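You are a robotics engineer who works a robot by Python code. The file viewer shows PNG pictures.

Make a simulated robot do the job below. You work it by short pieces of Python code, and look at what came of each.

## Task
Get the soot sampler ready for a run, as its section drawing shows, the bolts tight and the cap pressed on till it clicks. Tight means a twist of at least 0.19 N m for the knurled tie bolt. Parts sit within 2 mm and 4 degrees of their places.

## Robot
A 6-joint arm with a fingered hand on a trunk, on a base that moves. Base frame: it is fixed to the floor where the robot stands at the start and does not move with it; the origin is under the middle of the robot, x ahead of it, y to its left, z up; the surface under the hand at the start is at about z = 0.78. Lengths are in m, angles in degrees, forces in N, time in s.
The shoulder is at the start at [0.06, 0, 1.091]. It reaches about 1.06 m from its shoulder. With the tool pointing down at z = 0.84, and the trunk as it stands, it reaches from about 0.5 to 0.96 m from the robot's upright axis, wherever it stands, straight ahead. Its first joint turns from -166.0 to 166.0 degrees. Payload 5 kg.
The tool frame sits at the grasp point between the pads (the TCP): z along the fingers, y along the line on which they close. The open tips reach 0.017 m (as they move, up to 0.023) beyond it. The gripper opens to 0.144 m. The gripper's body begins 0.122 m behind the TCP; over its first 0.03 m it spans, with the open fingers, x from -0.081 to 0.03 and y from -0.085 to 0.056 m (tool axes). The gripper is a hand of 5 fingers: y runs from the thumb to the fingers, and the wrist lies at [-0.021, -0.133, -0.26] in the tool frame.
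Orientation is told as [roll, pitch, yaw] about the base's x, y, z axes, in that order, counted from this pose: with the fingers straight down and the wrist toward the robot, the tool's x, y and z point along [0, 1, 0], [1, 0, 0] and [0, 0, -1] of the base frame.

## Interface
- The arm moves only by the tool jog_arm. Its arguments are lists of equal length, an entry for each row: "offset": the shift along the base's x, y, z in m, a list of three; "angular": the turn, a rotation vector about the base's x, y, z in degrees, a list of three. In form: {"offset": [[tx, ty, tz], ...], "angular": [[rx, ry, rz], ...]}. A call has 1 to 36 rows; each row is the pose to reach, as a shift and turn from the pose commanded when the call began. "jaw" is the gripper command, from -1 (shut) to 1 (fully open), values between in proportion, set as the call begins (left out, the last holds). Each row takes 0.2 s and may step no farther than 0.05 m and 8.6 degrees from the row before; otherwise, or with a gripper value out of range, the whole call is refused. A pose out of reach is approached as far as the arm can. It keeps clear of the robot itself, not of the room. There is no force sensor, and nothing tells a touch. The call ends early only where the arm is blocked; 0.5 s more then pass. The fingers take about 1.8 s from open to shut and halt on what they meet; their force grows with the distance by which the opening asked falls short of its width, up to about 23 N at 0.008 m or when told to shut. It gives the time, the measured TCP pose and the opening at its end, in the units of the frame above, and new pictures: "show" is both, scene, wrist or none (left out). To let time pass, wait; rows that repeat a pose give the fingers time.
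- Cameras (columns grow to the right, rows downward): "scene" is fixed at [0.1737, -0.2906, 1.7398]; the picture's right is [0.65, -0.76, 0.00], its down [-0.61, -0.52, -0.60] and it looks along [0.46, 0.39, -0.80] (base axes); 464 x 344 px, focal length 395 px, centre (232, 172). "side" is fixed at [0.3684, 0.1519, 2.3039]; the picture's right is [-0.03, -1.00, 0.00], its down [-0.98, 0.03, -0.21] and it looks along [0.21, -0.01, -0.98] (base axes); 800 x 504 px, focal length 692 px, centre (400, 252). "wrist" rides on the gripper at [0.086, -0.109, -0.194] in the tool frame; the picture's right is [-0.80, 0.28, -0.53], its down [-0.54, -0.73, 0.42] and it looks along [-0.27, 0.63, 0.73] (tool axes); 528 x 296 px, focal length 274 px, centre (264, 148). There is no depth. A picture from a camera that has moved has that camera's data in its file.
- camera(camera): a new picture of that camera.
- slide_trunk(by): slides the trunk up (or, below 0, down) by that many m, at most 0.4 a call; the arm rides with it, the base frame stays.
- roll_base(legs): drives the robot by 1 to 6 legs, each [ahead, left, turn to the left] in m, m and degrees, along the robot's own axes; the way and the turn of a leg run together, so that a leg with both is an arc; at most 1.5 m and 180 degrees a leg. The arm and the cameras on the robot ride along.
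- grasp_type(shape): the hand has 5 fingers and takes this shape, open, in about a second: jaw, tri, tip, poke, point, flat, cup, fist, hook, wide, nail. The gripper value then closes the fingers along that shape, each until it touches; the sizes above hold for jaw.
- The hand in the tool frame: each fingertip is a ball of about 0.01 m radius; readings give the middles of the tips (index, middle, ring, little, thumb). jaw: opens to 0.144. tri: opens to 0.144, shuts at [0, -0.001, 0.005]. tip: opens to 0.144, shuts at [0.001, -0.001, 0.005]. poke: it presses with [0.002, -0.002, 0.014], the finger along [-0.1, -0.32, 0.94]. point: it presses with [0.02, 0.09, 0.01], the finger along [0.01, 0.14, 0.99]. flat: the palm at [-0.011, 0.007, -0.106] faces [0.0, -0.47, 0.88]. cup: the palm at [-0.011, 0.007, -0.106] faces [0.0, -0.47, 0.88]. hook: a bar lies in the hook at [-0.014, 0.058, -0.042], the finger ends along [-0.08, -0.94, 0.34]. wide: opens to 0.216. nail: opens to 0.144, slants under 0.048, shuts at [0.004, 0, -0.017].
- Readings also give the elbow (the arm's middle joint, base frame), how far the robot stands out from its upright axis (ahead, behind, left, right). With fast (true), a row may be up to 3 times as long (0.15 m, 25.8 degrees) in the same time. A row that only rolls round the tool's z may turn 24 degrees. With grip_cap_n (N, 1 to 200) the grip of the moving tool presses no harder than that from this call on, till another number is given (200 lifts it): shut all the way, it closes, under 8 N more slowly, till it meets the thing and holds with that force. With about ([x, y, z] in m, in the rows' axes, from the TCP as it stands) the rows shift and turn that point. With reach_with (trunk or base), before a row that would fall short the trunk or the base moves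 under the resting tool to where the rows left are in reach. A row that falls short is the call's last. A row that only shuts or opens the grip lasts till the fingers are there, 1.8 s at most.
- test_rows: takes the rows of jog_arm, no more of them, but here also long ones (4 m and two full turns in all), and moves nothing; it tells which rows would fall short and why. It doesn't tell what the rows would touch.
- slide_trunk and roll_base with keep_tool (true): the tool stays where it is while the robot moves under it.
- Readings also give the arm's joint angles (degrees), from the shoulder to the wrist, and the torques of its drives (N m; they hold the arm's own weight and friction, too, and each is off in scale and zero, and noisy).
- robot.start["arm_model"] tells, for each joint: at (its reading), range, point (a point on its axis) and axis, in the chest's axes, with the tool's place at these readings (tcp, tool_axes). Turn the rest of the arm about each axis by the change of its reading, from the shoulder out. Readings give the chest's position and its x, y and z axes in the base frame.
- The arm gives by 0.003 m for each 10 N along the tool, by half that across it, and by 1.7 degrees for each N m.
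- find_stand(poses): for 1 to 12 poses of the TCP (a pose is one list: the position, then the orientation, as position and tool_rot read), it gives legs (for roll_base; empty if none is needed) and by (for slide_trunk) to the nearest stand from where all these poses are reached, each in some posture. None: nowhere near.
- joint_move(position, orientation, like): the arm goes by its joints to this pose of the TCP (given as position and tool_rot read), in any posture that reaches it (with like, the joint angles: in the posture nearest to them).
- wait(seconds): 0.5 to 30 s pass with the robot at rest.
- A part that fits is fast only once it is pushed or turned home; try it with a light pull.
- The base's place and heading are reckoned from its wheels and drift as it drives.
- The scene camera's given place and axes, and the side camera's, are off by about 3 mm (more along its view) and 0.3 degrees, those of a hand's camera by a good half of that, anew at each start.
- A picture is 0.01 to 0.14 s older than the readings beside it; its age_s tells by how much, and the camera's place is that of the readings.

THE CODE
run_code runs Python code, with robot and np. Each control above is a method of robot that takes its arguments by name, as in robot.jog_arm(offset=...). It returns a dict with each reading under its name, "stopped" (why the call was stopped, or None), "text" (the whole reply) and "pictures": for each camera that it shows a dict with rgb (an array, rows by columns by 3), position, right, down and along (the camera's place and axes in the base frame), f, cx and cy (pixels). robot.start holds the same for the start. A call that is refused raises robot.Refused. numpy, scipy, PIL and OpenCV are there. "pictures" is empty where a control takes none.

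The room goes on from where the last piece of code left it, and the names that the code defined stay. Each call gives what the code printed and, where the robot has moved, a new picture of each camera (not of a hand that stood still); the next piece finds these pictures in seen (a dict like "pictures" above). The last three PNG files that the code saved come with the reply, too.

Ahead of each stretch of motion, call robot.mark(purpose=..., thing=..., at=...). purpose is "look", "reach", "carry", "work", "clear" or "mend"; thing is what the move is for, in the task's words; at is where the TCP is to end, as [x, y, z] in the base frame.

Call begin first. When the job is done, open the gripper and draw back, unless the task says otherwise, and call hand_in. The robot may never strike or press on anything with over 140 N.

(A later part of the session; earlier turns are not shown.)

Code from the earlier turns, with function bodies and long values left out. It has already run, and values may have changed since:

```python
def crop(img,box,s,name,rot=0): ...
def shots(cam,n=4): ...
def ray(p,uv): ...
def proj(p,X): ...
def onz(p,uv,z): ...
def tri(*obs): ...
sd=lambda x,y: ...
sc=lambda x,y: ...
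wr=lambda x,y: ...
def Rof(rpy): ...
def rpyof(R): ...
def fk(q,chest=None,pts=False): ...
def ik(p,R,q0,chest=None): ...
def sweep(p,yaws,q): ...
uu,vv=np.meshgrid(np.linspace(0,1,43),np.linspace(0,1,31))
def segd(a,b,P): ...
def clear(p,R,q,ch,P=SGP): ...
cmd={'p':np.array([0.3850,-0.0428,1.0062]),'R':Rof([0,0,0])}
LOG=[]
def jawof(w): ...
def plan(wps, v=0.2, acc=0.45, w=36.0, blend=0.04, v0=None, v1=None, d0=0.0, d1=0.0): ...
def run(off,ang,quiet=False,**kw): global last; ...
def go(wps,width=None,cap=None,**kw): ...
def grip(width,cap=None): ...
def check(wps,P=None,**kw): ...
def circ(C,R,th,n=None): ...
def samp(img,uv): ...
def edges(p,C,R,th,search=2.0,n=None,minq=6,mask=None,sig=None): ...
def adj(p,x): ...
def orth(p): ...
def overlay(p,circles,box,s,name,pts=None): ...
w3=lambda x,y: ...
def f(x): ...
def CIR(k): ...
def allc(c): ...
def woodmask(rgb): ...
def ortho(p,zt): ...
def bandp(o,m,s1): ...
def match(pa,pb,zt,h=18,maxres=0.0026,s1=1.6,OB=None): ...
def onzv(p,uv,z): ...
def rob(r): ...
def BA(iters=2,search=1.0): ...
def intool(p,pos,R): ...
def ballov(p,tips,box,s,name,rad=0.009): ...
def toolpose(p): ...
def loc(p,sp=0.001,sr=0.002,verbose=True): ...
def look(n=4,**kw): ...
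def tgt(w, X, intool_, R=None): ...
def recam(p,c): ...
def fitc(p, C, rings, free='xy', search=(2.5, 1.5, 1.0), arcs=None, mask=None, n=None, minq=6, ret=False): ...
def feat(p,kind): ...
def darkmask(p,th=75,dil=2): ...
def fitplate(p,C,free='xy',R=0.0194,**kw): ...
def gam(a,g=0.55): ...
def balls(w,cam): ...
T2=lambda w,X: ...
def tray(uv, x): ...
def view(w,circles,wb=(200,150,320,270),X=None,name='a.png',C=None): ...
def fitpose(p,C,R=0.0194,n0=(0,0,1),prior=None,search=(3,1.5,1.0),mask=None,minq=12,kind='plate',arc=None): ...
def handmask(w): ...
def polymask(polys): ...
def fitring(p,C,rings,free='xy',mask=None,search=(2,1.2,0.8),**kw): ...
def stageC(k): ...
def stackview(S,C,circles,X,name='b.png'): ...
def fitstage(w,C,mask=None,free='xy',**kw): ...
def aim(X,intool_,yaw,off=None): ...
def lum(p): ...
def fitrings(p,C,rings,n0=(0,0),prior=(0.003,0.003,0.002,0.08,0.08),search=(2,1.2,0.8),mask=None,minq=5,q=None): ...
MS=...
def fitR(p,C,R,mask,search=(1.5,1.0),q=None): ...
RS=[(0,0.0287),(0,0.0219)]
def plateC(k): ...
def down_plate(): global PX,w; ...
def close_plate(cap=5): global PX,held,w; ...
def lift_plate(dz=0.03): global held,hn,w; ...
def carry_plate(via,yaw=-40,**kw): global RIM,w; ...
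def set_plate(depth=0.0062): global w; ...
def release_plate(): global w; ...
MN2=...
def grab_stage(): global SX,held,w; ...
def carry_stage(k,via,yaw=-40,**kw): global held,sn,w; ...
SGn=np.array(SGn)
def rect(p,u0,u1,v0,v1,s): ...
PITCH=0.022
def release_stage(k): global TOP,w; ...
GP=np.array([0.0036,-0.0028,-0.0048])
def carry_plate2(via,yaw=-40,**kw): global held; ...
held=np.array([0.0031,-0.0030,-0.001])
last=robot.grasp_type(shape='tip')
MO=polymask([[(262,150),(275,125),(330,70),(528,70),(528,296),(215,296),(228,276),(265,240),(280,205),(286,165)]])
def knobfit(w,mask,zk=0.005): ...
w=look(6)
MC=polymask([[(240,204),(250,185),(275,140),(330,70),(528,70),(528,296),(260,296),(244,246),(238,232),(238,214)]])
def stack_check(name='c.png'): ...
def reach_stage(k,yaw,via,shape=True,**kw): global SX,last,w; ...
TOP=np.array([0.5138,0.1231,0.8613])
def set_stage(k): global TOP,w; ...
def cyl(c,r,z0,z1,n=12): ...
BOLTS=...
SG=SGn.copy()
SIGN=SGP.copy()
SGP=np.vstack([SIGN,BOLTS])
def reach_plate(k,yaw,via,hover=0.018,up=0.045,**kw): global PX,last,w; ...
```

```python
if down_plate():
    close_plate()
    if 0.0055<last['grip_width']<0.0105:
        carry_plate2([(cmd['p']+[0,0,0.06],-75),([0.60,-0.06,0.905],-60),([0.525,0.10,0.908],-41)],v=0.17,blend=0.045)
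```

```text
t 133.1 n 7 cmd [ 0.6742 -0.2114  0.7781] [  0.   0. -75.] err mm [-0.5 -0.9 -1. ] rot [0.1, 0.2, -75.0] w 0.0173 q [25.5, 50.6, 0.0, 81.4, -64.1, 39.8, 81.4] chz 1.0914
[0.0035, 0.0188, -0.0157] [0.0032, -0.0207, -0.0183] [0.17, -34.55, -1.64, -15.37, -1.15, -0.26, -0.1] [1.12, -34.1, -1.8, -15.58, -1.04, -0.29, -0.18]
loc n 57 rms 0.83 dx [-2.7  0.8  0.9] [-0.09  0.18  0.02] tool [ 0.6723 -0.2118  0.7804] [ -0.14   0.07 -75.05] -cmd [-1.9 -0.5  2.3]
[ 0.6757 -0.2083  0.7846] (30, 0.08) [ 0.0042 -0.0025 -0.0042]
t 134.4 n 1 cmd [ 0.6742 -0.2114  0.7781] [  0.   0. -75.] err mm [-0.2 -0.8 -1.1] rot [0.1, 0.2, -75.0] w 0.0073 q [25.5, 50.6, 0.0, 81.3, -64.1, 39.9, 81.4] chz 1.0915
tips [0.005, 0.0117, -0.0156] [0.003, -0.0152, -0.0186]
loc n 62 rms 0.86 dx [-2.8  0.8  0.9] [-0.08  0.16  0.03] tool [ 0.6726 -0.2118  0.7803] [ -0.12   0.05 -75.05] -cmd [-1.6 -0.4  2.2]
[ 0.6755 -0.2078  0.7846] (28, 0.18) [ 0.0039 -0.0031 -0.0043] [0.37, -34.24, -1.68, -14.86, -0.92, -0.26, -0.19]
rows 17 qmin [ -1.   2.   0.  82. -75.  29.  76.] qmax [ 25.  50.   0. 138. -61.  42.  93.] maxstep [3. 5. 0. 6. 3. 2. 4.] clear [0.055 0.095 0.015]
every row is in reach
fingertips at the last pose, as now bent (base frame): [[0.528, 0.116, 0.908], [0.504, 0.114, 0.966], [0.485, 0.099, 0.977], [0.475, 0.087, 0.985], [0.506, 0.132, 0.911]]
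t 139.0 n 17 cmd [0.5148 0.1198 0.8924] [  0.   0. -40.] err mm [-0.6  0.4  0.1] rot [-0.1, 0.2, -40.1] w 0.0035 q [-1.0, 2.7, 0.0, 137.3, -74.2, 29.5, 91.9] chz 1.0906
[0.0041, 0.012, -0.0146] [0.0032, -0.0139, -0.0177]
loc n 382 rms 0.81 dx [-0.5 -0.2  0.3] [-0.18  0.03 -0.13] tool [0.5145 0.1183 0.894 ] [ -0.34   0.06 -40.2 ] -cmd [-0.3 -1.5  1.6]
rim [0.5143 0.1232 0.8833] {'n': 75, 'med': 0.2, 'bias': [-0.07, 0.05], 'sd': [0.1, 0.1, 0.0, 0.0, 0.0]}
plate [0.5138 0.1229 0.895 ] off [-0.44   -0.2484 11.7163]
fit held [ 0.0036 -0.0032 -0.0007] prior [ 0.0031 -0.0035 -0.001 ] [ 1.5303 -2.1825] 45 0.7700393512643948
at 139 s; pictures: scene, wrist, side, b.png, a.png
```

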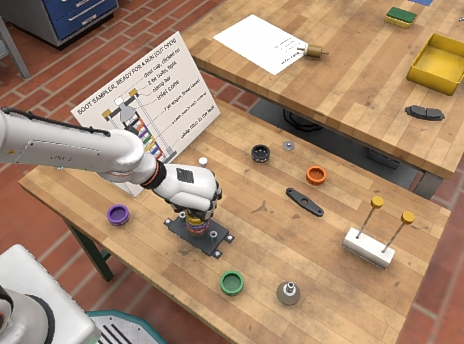

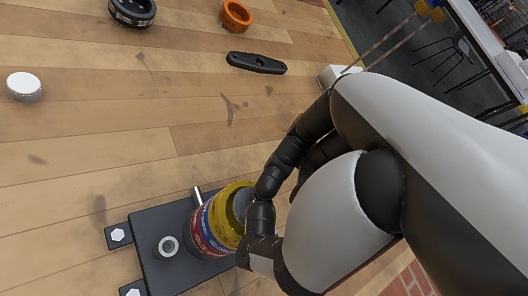

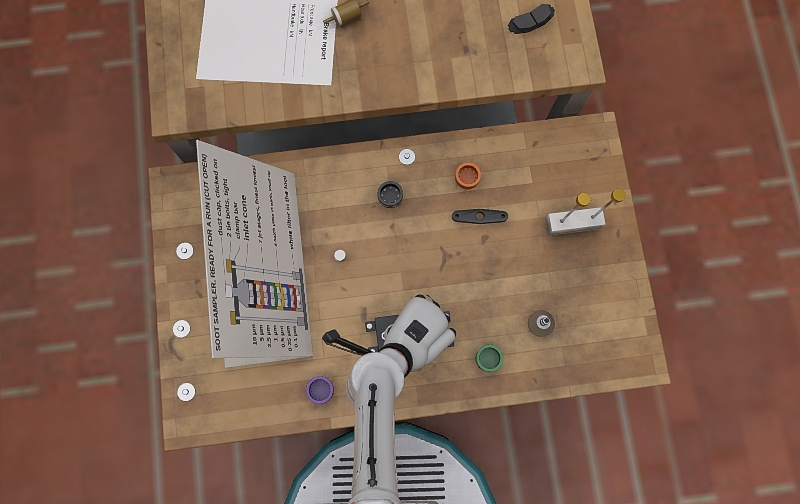

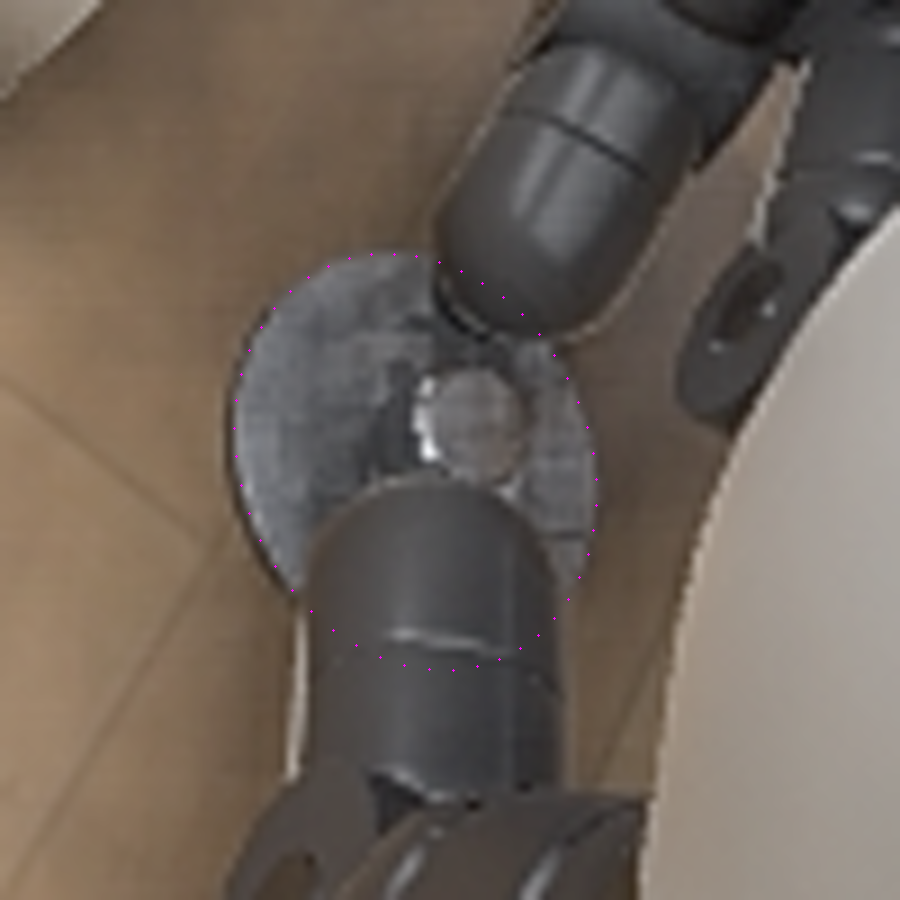

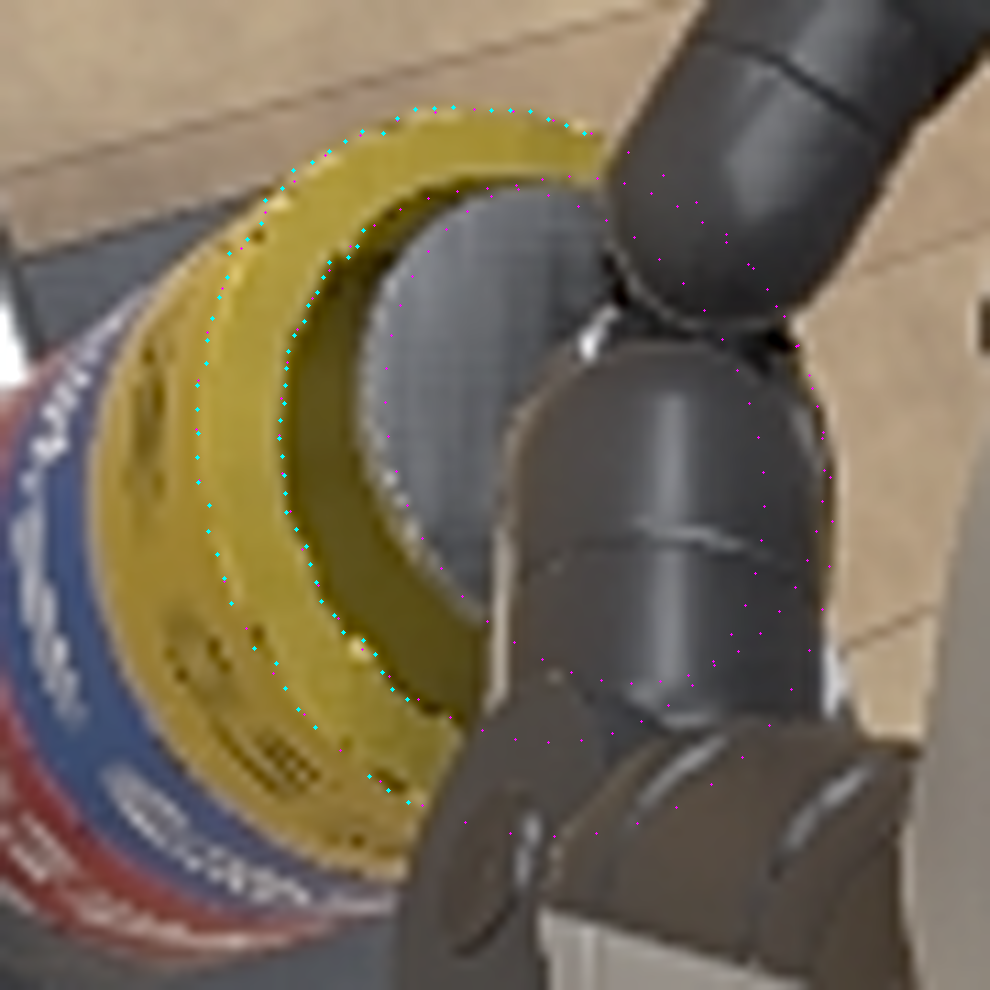

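```python
held=np.array([0.0033,-0.0033,0.0013])
def release_plate():
    global w,KOFF
    robot.mark(purpose='clear',thing='catch plate',at=[0.515,0.12,round(cmd['p'][2]+0.038,3)])
    grip(0.012,cap=1)
    go([(cmd['p']+[0,0,0.038],None)],v=0.1,cap=12)
    w=look(6)
    R2,K=knobfit(w,MN2,0.0057);KOFF=K-R2
if set_plate(0.0066): release_plate()
```

```text
t 140.2 n 5 cmd [0.5149 0.12   0.8751] [  0.   0. -40.] err mm [-0.2 -1.   0.1] rot [-0.2, 0.3, -40.1] w 0.0035 q [-0.9, 5.2, 0.0, 137.6, -79.6, 28.3, 98.4] chz 1.0905
[0.0041, 0.012, -0.0146] [0.0032, -0.0139, -0.0177] [0.62, -17.43, -1.71, -13.43, -0.76, 0.23, -0.14] [0.5, -16.53, -1.68, -13.92, -0.79, 0.09, -0.16]
loc n 369 rms 0.81 dx [ 0.3 -0.3 -0. ] [-0.16  0.05 -0.01] tool [0.515  0.1182 0.8768] [ -0.43   0.12 -40.15] -cmd [ 0.1 -1.7  1.7]
off [ 0.2925 -0.287  -7.8388]
t 141.5 n 1 cmd [0.5149 0.12   0.8751] [  0.   0. -40.] err mm [-0.1  0.6  0.2] rot [-0.2, 0.3, -40.1] w 0.0115 q [-1.0, 5.3, 0.0, 137.7, -79.7, 28.3, 98.6] chz 1.0906
tips [0.0043, 0.0158, -0.0158] [0.0033, -0.0164, -0.0177]
t 142.6 n 3 cmd [0.5149 0.12   0.9131] [  0.   0. -40.] err mm [-0.  -1.1 -0.2] rot [-0.2, 0.2, -40.1] w 0.013 q [-0.9, 0.0, 0.0, 136.5, -68.4, 31.3, 84.3] chz 1.0905
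loc n 401 rms 0.82 dx [-1.3 -0.8  0.5] [-0.23  0.07 -0.13] tool [0.5152 0.1179 0.9148] [ -0.37  -0.   -40.18] -cmd [ 0.2 -2.1  1.7]
rim [0.5141 0.1233 0.8833] {'n': 116, 'med': 0.23, 'bias': [0.01, 0.09], 'sd': [0.1, 0.1, 0.0, 0.0, 0.0]}
knob off [ 0.7955  1.5303 -5.7   ] {'n': 68, 'med': 0.28, 'bias': [-0.02], 'sd': [0.1, 0.1, 0.0, 0.0, 0.0]}
at 143 s; pictures: scene, wrist, side, b.png, a.png
```

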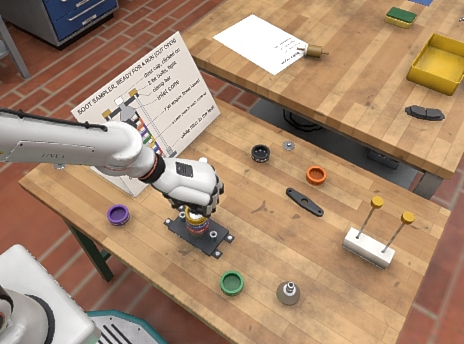

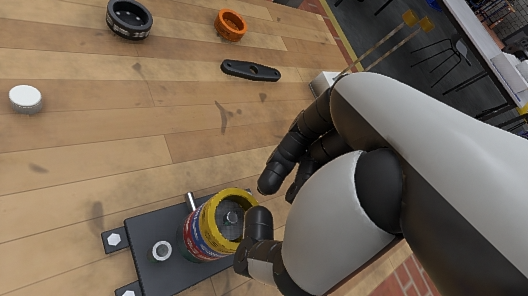

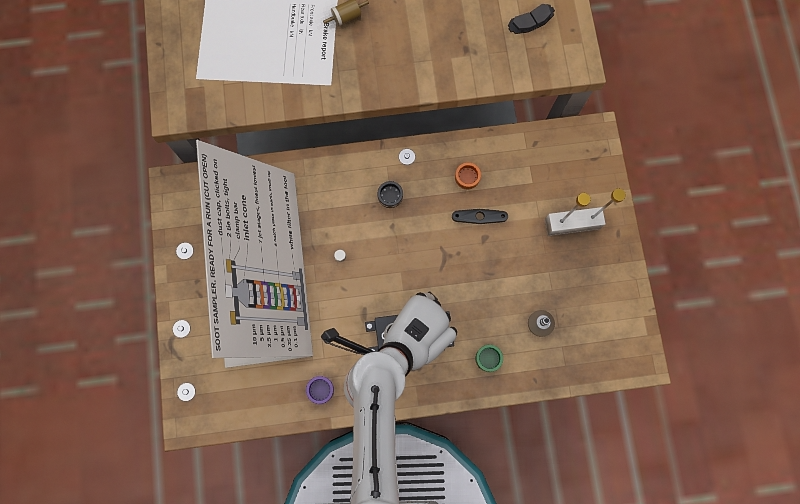

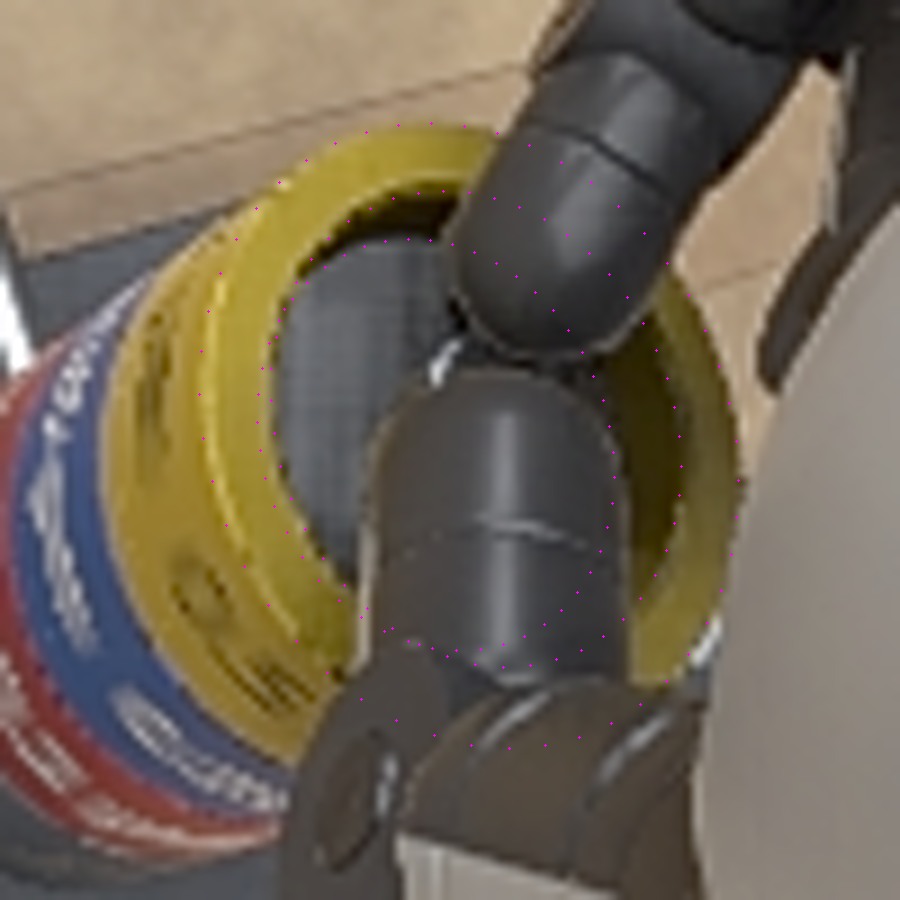

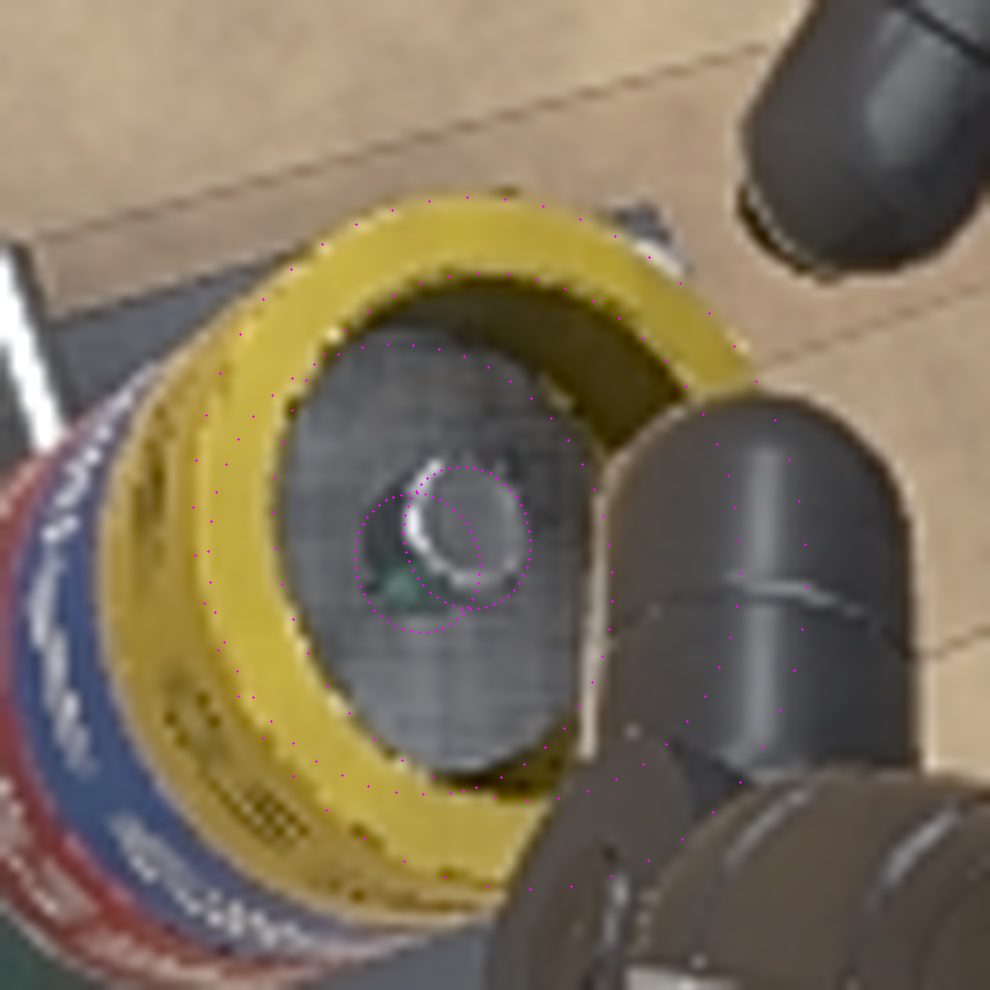

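```python
def knobfit(w,mask,zk=0.0057,show=True):
    R2,n,info=fitrings(w,TOP,RS,mask=mask,prior=(0.002,0.002,1e-5,1e-4,1e-4))
    best=None
    for dx,dy in [(0,0),(2,0),(-2,0),(0,2),(0,-2),(1.5,1.5),(-1.5,1.5),(1.5,-1.5),(-1.5,-1.5)]:
        C0_=R2+np.array([dx*1e-3,dy*1e-3,-zk]);q=dict(w)
        try: K,n,inf=fitrings(q,C0_,[(0,0.0057),(-0.0097,0.0194,-70,95)],mask=mask,prior=(0.003,0.003,1e-5,1e-4,1e-4),search=(1.3,0.9,0.7),minq=4)
        except Exception as e: continue
        L=lum(w)['rgb'];sc_=0
        for dz,R,th in[(0,0.0057,np.linspace(0,6.28,40)),(-0.0097,0.0194,np.radians(np.linspace(-165,25,60)))]:
            a=proj(w,circ(K+[0,0,dz],R-0.0007,th));b=proj(w,circ(K+[0,0,dz],R+0.0007,th));ok=~mask[a[:,1].astype(int),a[:,0].astype(int)]
            sc_+=np.sum((samp(L,a)-samp(L,b))[ok,0])
        if best is None or sc_>best[0]: best=(sc_,K,inf)
    K=best[1];print('rim',R2,'knob off',(K-R2)[:2]*1e3,round(np.linalg.norm((K-R2)[:2])*1e3,2),best[2])
    wg=dict(w);wg['rgb']=gam(w['rgb'],0.7)
    if show: overlay(wg,[(R2,0.0287),(R2,0.0219),(K-[0,0,0.0097],0.0194),(K,0.006),(K-[0,0,0.0097],0.006)],(190,170,280,260),11,'a.png')
    return R2,K
R2,K=knobfit(w,MN2)
def nudge_prepare():
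    global last,w,R2,K
    robot.mark(purpose='mend',thing='catch plate',at=[0.516,0.121,round(TOP[2]+0.006,3)])
    last=robot.grasp_type(shape='tip')
    w=look(6);R2,K=knobfit(w,MO)
    p=tgt(w,K,[0.0014,-0.003,0.031])
    off,ang=plan([(p,None)],v=0.004);print(len(off))
    run(off,ang,jaw=jawof(0.003),grip_cap_n=200)
    print(last['fingertips'][0],last['fingertips'][4],last['joint torques'])
    w=look();view(w,[(R2,0.0287),(R2,0.0219),(K,0.006)]+balls(w,w),wb=(200,160,300,260),name='b.png')
nudge_prepare()
```

```text
rim [0.5141 0.1233 0.8833] knob off [2.178  1.2467] 2.51 {'n': 121, 'med': 0.17, 'bias': [-0.03, -0.05], 'sd': [0.1, 0.1, 0.0, 0.0, 0.0]}
loc n 416 rms 0.83 dx [-1.1 -0.8  0.5] [-0.23  0.09 -0.12] tool [0.5152 0.118  0.9147] [ -0.36   0.05 -40.19] -cmd [ 0.3 -1.9  1.6]
rim [0.5141 0.1233 0.8833] knob off [2.3185 0.9758] 2.52 {'n': 128, 'med': 0.28, 'bias': [-0.09, -0.02], 'sd': [0.1, 0.1, 0.0, 0.0, 0.0]}
10
t 151.4 n 10 cmd [0.5176 0.1233 0.907 ] [  0.   0. -40.] err mm [ 0.1 -1.   0.3] rot [-0.2, 0.2, -40.1] w 0.0236 q [-1.5, 1.2, 0.0, 136.3, -69.9, 31.2, 86.7] chz 1.0906
[0.0006, 0.0226, 0.0054] [-0.0004, -0.0224, 0.0046] [0.46, -16.62, -1.82, -14.28, -0.81, -0.12, -0.15]
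loc n 414 rms 0.82 dx [-0.4  0.2 -0.8] [-0.24  0.   -0.1 ] tool [0.5178 0.1218 0.9085] [ -0.37   0.05 -40.19] -cmd [ 0.2 -1.6  1.5]
at 152 s; pictures: scene, wrist, side, a.png, b.png
```

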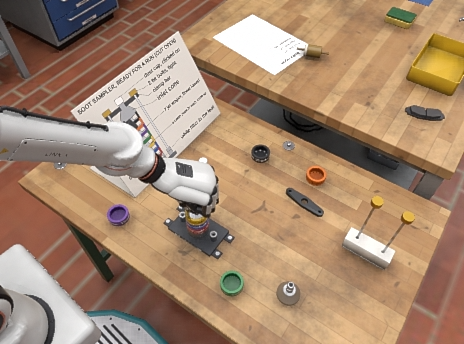

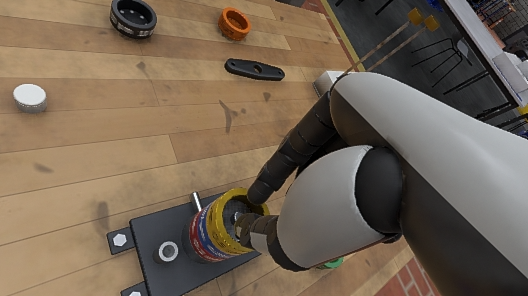

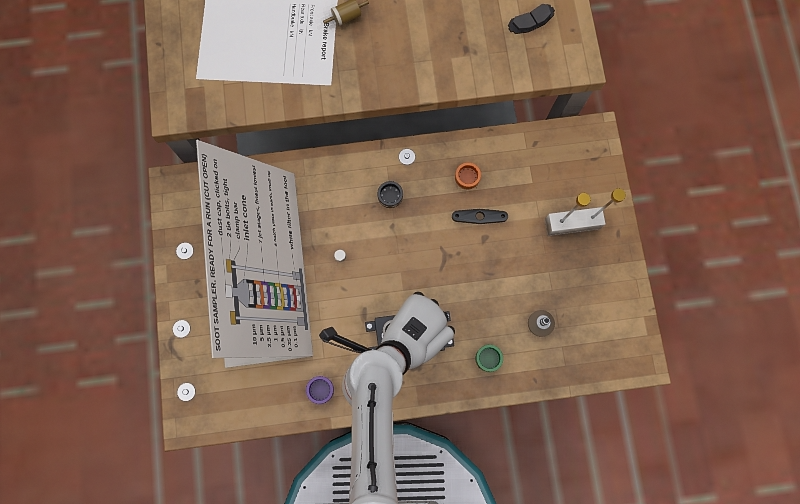

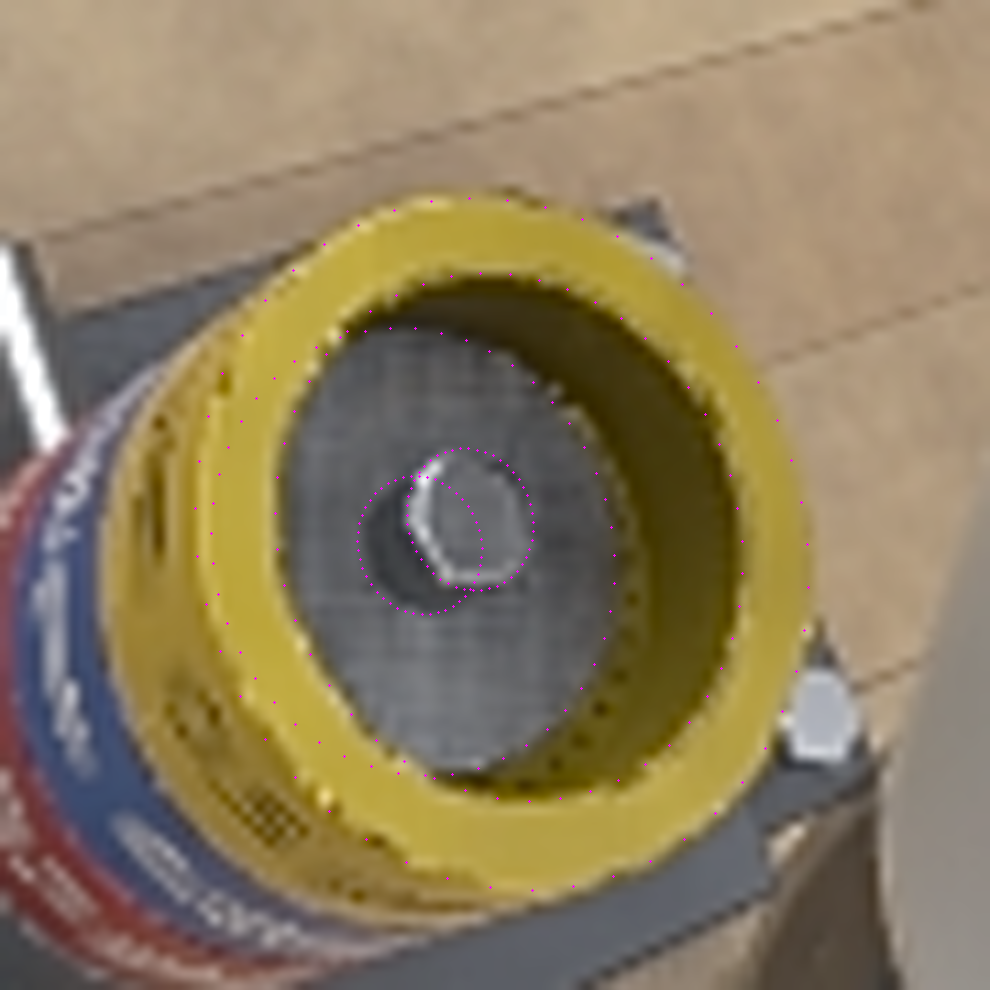

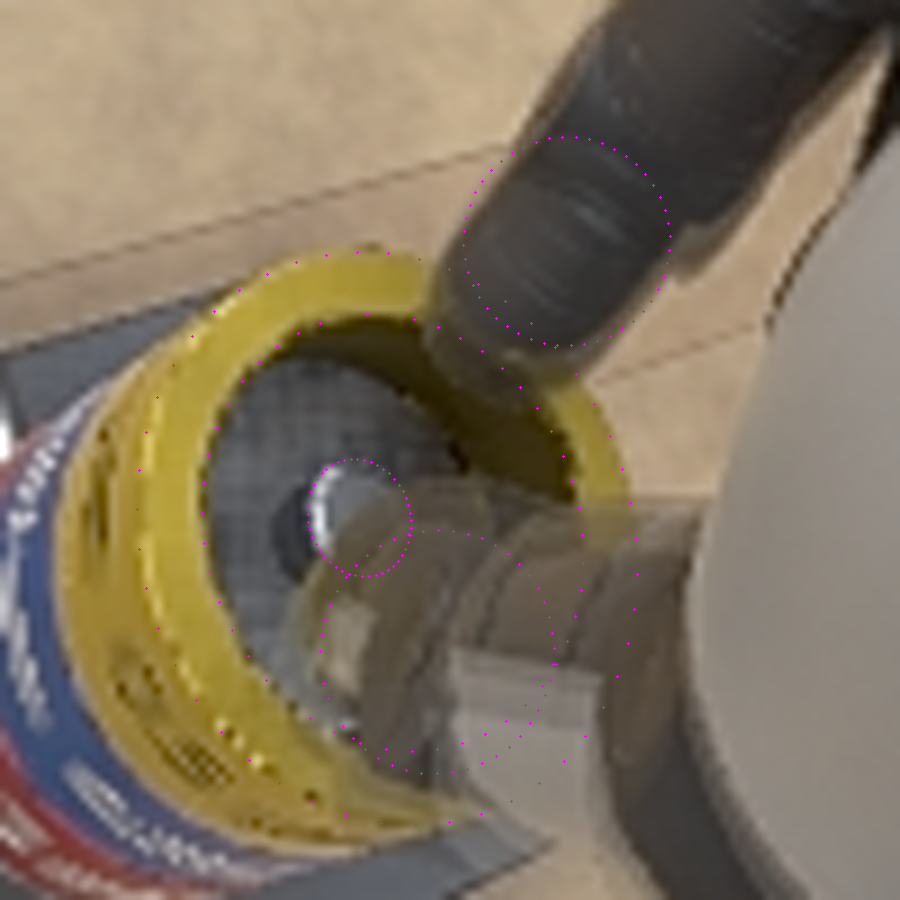

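```python
def nudge_down():
    global w
    p=tgt(w,K,[0.0012,-0.003,0.0132])
    go([(np.r_[p[:2],cmd['p'][2]-0.004],None),(p,None)],v=0.02,blend=0.002,v0=0.005,d0=0.004,v1=0.007,d1=0.004,width=0,cap=8)
    print(last['fingertips'][0],last['fingertips'][4],last['joint torques'])
    w=look();print(T2(w,K))
    view(w,[(R2,0.0287),(R2,0.0219),(K,0.006),(K-[0,0,0.0097],0.0194)],wb=(200,160,300,260),name='b.png')
nudge_down()
```

```text
t 154.6 n 10 cmd [0.5178 0.1231 0.8893] [  0.   0. -40.] err mm [ 0.2 -0.3  0.6] rot [-0.1, 0.2, -40.1] w 0.0001 q [-1.5, 3.4, 0.0, 136.8, -74.7, 29.7, 92.7] chz 1.0906
[0.0021, 0.0047, 0.0061] [-0.0017, -0.0105, 0.0046] [0.39, -16.0, -1.7, -12.26, -0.62, 0.23, -0.23]
loc n 421 rms 0.83 dx [-0.2 -1.3  0.5] [-0.08  0.03 -0.08] tool [0.5179 0.1215 0.8921] [ -0.32   0.05 -40.18] -cmd [ 0.1 -1.6  2.8]
[ 0.0013 -0.0029  0.0145]
at 155 s; pictures: scene, wrist, side, b.png
```

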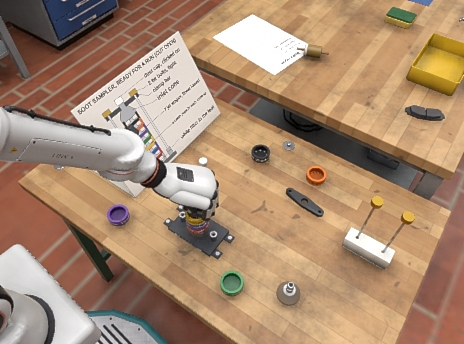

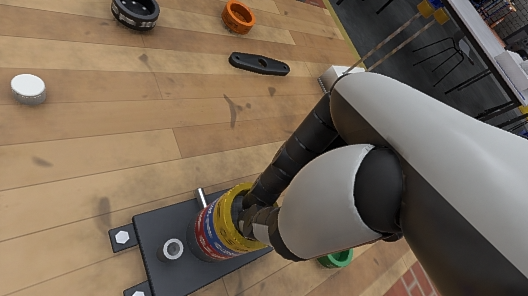

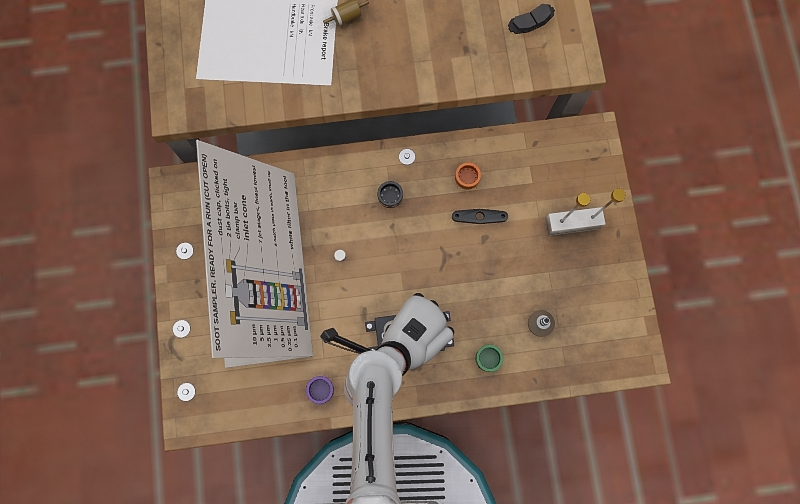

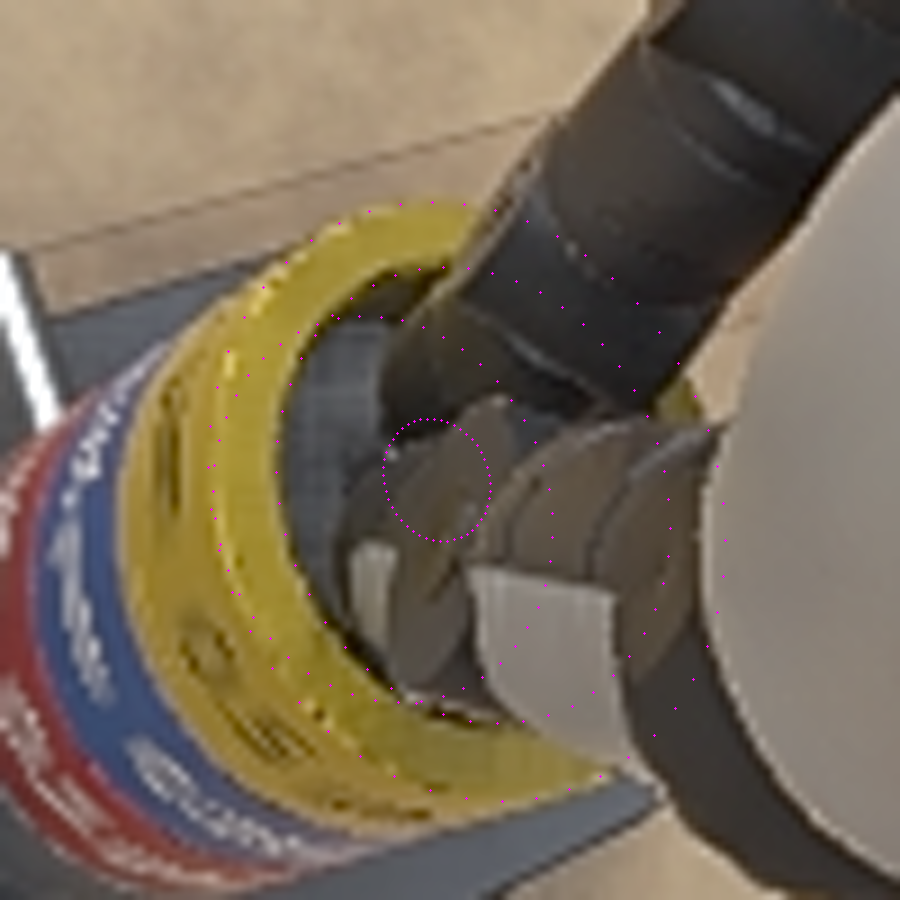

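```python
def nudge_slide():
    global w,R2,K
    d=(R2-K);d[2]=0
    go([(cmd['p']+d*1.05,None)],v=0.005)
    go([(cmd['p']+[0,0,0.034],None)],v=0.06,v0=0.02,d0=0.003)
    w=look(6);R2,K=knobfit(w,MC)
nudge_slide()
```

```text
t 155.7 n 3 cmd [0.5154 0.122  0.8893] [  0.   0. -40.] err mm [ 1.4 -0.   1.4] rot [-0.1, 0.2, -40.1] w 0.0001 q [-1.3, 3.2, 0.0, 137.1, -74.8, 29.5, 92.8] chz 1.0905
t 157.0 n 4 cmd [0.5154 0.122  0.9233] [  0.   0. -40.] err mm [-0.2  1.  -1.2] rot [-0.1, 0.2, -40.1] w 0.0001 q [-1.4, -1.2, 0.0, 136.1, -66.0, 32.6, 81.4] chz 1.0905
loc n 455 rms 0.81 dx [-1.3  0.1  0.5] [-0.24 -0.05 -0.12] tool [0.5152 0.121  0.9245] [ -0.35   0.06 -40.19] -cmd [-0.2 -1.1  1.2]
rim [0.5137 0.1231 0.8833] knob off [ 1.1741 -0.0607] 1.18 {'n': 116, 'med': 0.17, 'bias': [-0.05, -0.12], 'sd': [0.1, 0.1, 0.0, 0.0, 0.0]}
at 158 s; pictures: scene, wrist, side, a.png
```

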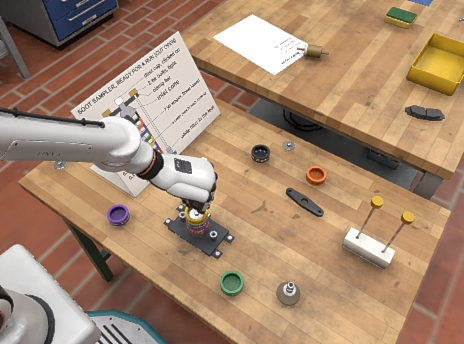

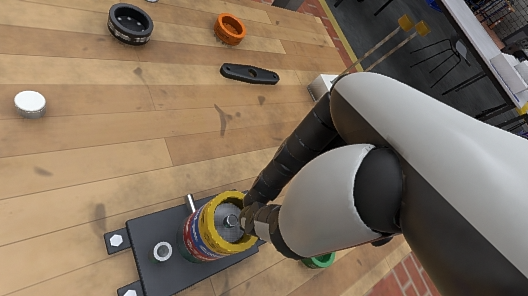

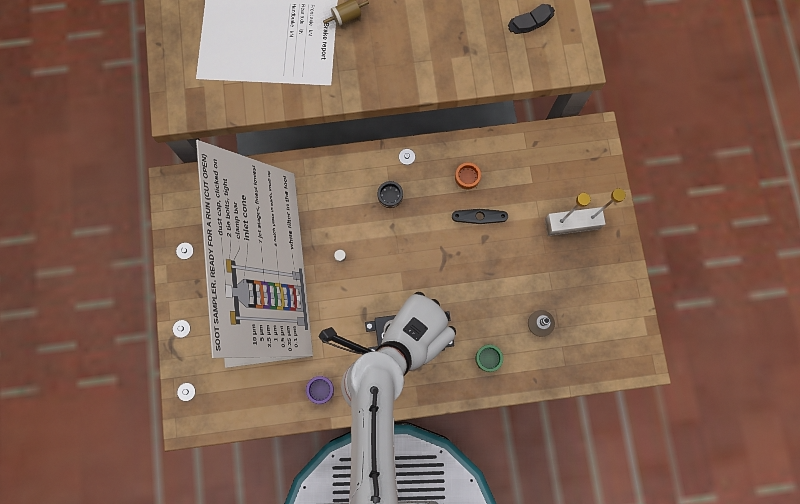

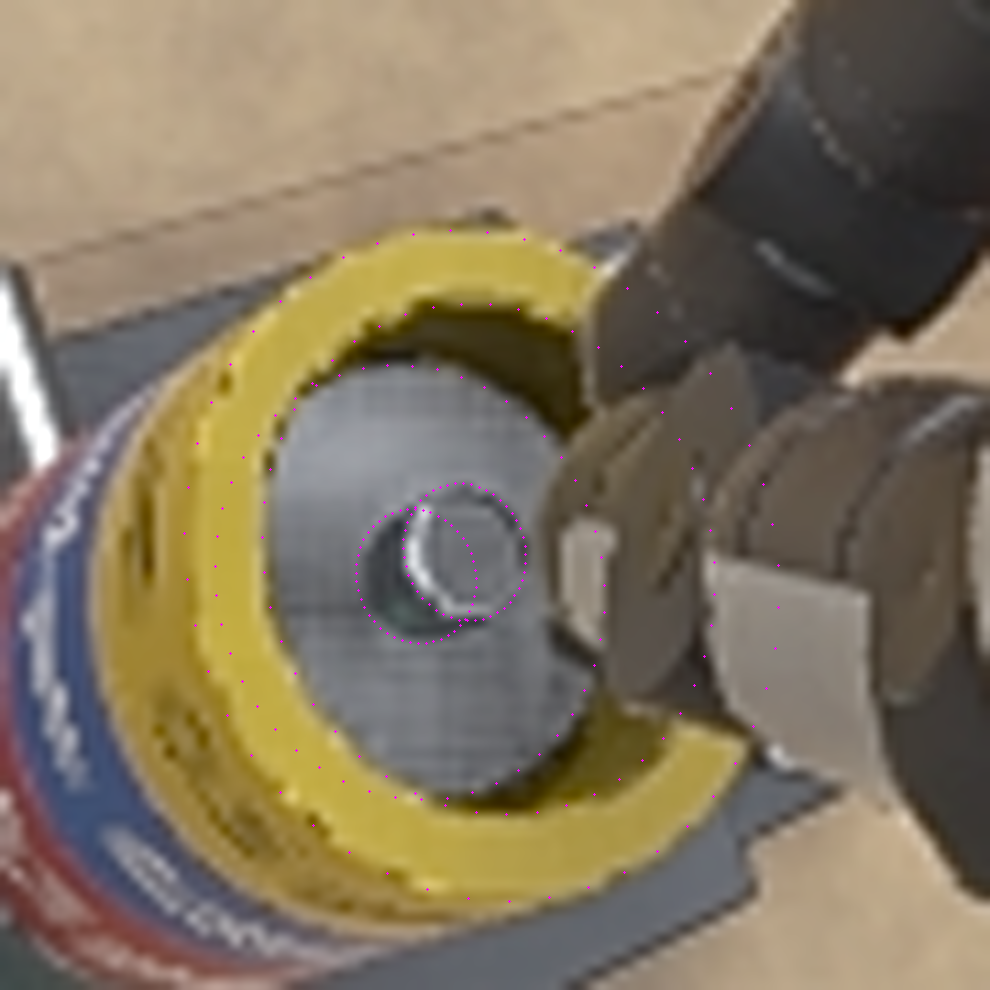

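```python
TOP=np.array([0.5138,0.1231,0.8833])
reach_stage('green',-65,[([0.485,0.03,0.925],-54)],shape=False,v=0.17,blend=0.04)
```

```text
rows 9 qmin [ -0.  -2.   0. 136. -92.  29.  82.] qmax [ 20.  11.   0. 138. -66.  34. 115.] maxstep [4. 4. 0. 0. 7. 1. 8.] clear [0.271 0.211 0.185]
every row is in reach
fingertips at the last pose, as now bent (base frame): [[0.462, -0.054, 0.831], [0.445, -0.051, 0.92], [0.422, -0.058, 0.93], [0.405, -0.063, 0.937], [0.453, -0.041, 0.833]]
t 161.1 n 9 cmd [ 0.4564 -0.0481  0.8368] [  0.   0. -65.] err mm [-0.4 -0.6 -1.1] rot [-0.3, 0.2, -64.9] w 0.0716 q [19.9, 11.3, 0.0, 137.8, -90.9, 29.3, 113.9] chz 1.0906
loc n 241 rms 0.71 dx [-2.3 -0.3  2.1] [-0.12  0.06 -0.06] tool [ 0.455  -0.0492  0.8393] [ -0.33   0.15 -64.88] -cmd [-1.5 -1.1  2.4]
[ 0.4553 -0.0466  0.8084] {'n': 164, 'med': 0.21, 'bias': [-0.04, -0.08], 'sd': [0.1, 0.1, 0.0, 0.0, 0.0]} [ 0.0016 -0.0022  0.0308] [[-0.0004  0.0464  0.0064]
 [ 0.0001 -0.0468  0.0041]]
side top [-0.1175 -0.0856  0.0001] 190 0.18
  plate [  1.0573  -0.2735 -15.    ] 95 0.1
scene top [-0.2453 -0.3503 -0.    ] 154 0.15
at 161 s; pictures: scene, wrist, side, a.png, c.png
```

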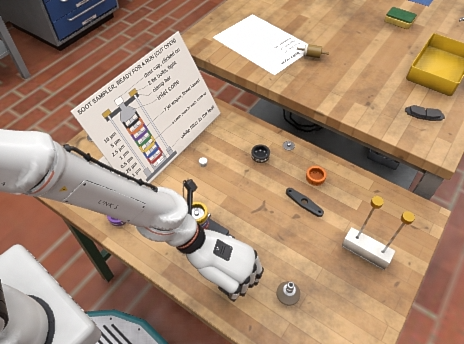

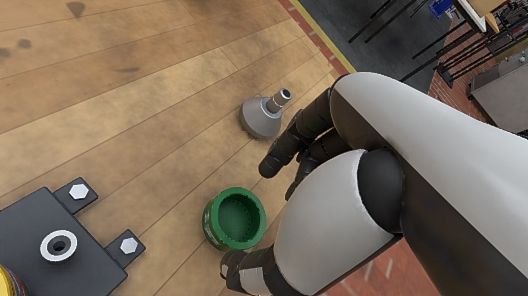

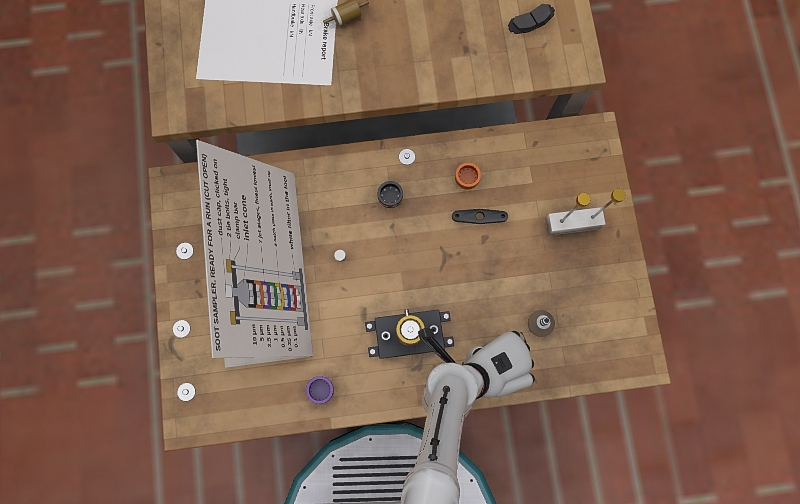

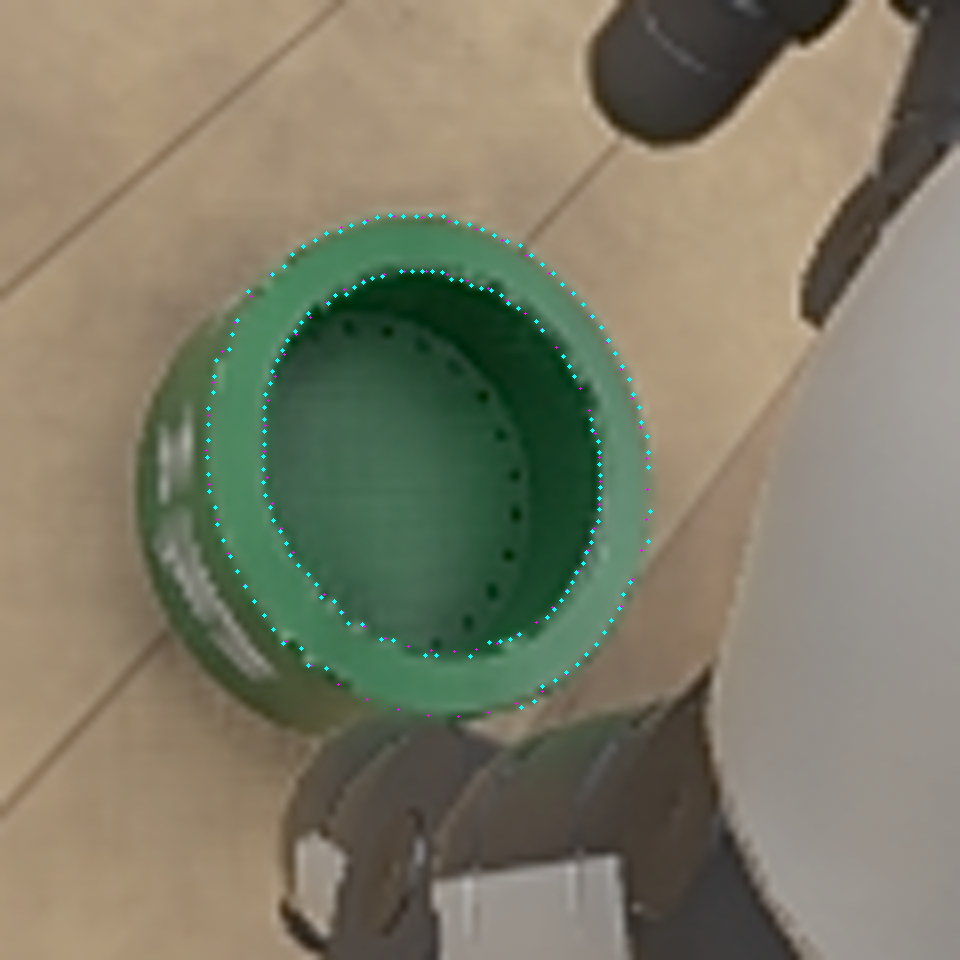

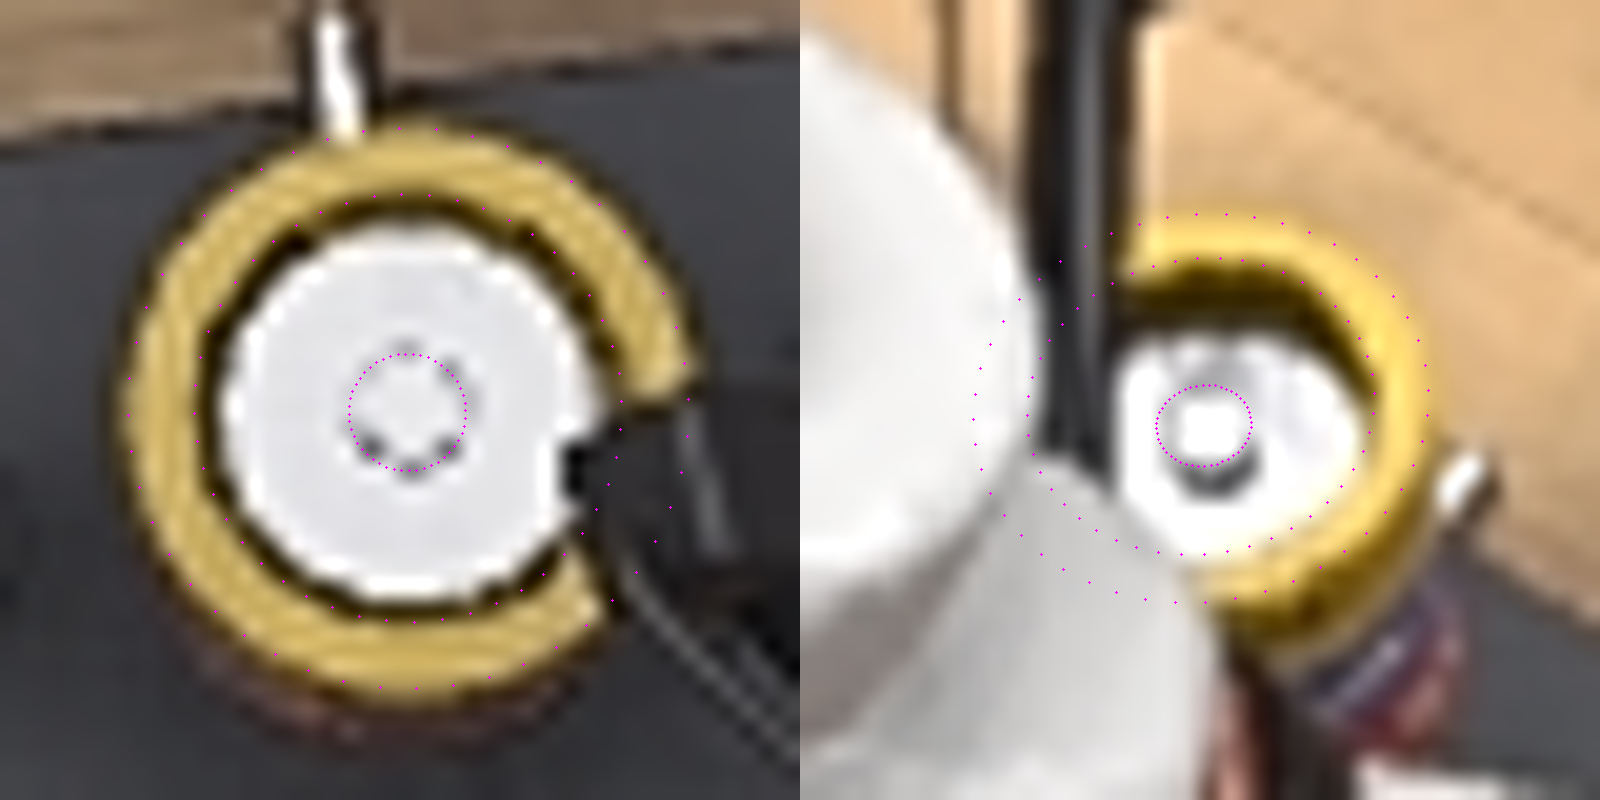

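```python
OFS=np.array([-0.0003,-0.0015,0.0017])
if grab_stage():
    carry_stage('green',[(cmd['p']+[0.003,0.01,0.115],-62),([0.505,0.095,0.93],-42)],v=0.18,acc=0.35,blend=0.045)
```

```text
t 162.2 n 4 cmd [ 0.4573 -0.0483  0.803 ] [  0.   0. -65.] err mm [ 0.8 -0.9  0.4] rot [-0.2, 0.2, -64.8] w 0.0716 q [19.8, 17.0, 0.0, 137.5, -102.5, 29.3, 126.6] chz 1.0906
t 163.7 n 1 cmd [ 0.4573 -0.0483  0.803 ] [  0.   0. -65.] err mm [ 0.7 -0.8  0.3] rot [-0.2, 0.2, -64.8] w 0.0529 q [19.8, 17.0, 0.0, 137.5, -102.6, 29.4, 126.8] chz 1.0906
tips [0.0007, 0.0354, 0.0046] [0.0003, -0.0372, 0.0044]
loc n 194 rms 0.75 dx [-1.   0.3  0.9] [-0.15  0.12 -0.05] tool [ 0.4559 -0.0492  0.8054] [ -0.39   0.02 -64.82] -cmd [-1.4 -0.9  2.4]
[ 0.4553 -0.0467  0.8084] [0.0184 0.4615] {'n': 147, 'med': 0.22, 'bias': [-0.03, 0.09], 'sd': [0.1, 0.1, 0.0, 0.4, 0.2]} [ 0.0005 -0.0025 -0.003 ]
rows 11 qmin [  -1.   -3.    0.  137. -101.   29.   80.] qmax [ 20.  16.   0. 138. -65.  32. 125.] maxstep [ 4.  5.  0.  0. 10.  2. 13.] clear [0.259 0.199 0.174]
every row is in reach
fingertips at the last pose, as now bent (base frame): [[0.544, 0.099, 0.907], [0.504, 0.117, 0.986], [0.486, 0.102, 0.996], [0.475, 0.091, 1.006], [0.488, 0.146, 0.908]]
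t 166.3 n 11 cmd [0.5157 0.1226 0.9126] [  0.   0. -40.] err mm [ 1.2 -0.3 -1.7] rot [0.0, -0.1, -40.3] w 0.0526 q [-1.6, 0.2, 0.0, 136.5, -69.5, 31.7, 85.9] chz 1.0906
loc n 396 rms 0.83 dx [ 0.7 -0.8  0.8] [-0.28  0.06 -0.06] tool [0.5164 0.1212 0.9139] [ -0.32  -0.28 -40.31] -cmd [ 0.7 -1.4  1.4]
held [ 0.0008 -0.0025 -0.003 ] was [ 0.0005 -0.0025 -0.003 ] [-0.9175 -0.6786] {'n': 147, 'med': 0.19, 'bias': [-0.07, 0.05], 'sd': [0.1, 0.1, 0.0, 0.4, 0.2]}
rim [0.5139 0.1223 0.8833] {'n': 22, 'med': 0.19, 'bias': [0.06], 'sd': [0.2, 0.1, 0.0, 0.0, 0.0]} spigot off [1.6363 0.6377 7.6487]
at 166 s; pictures: scene, wrist, side, b.png, a.png
```

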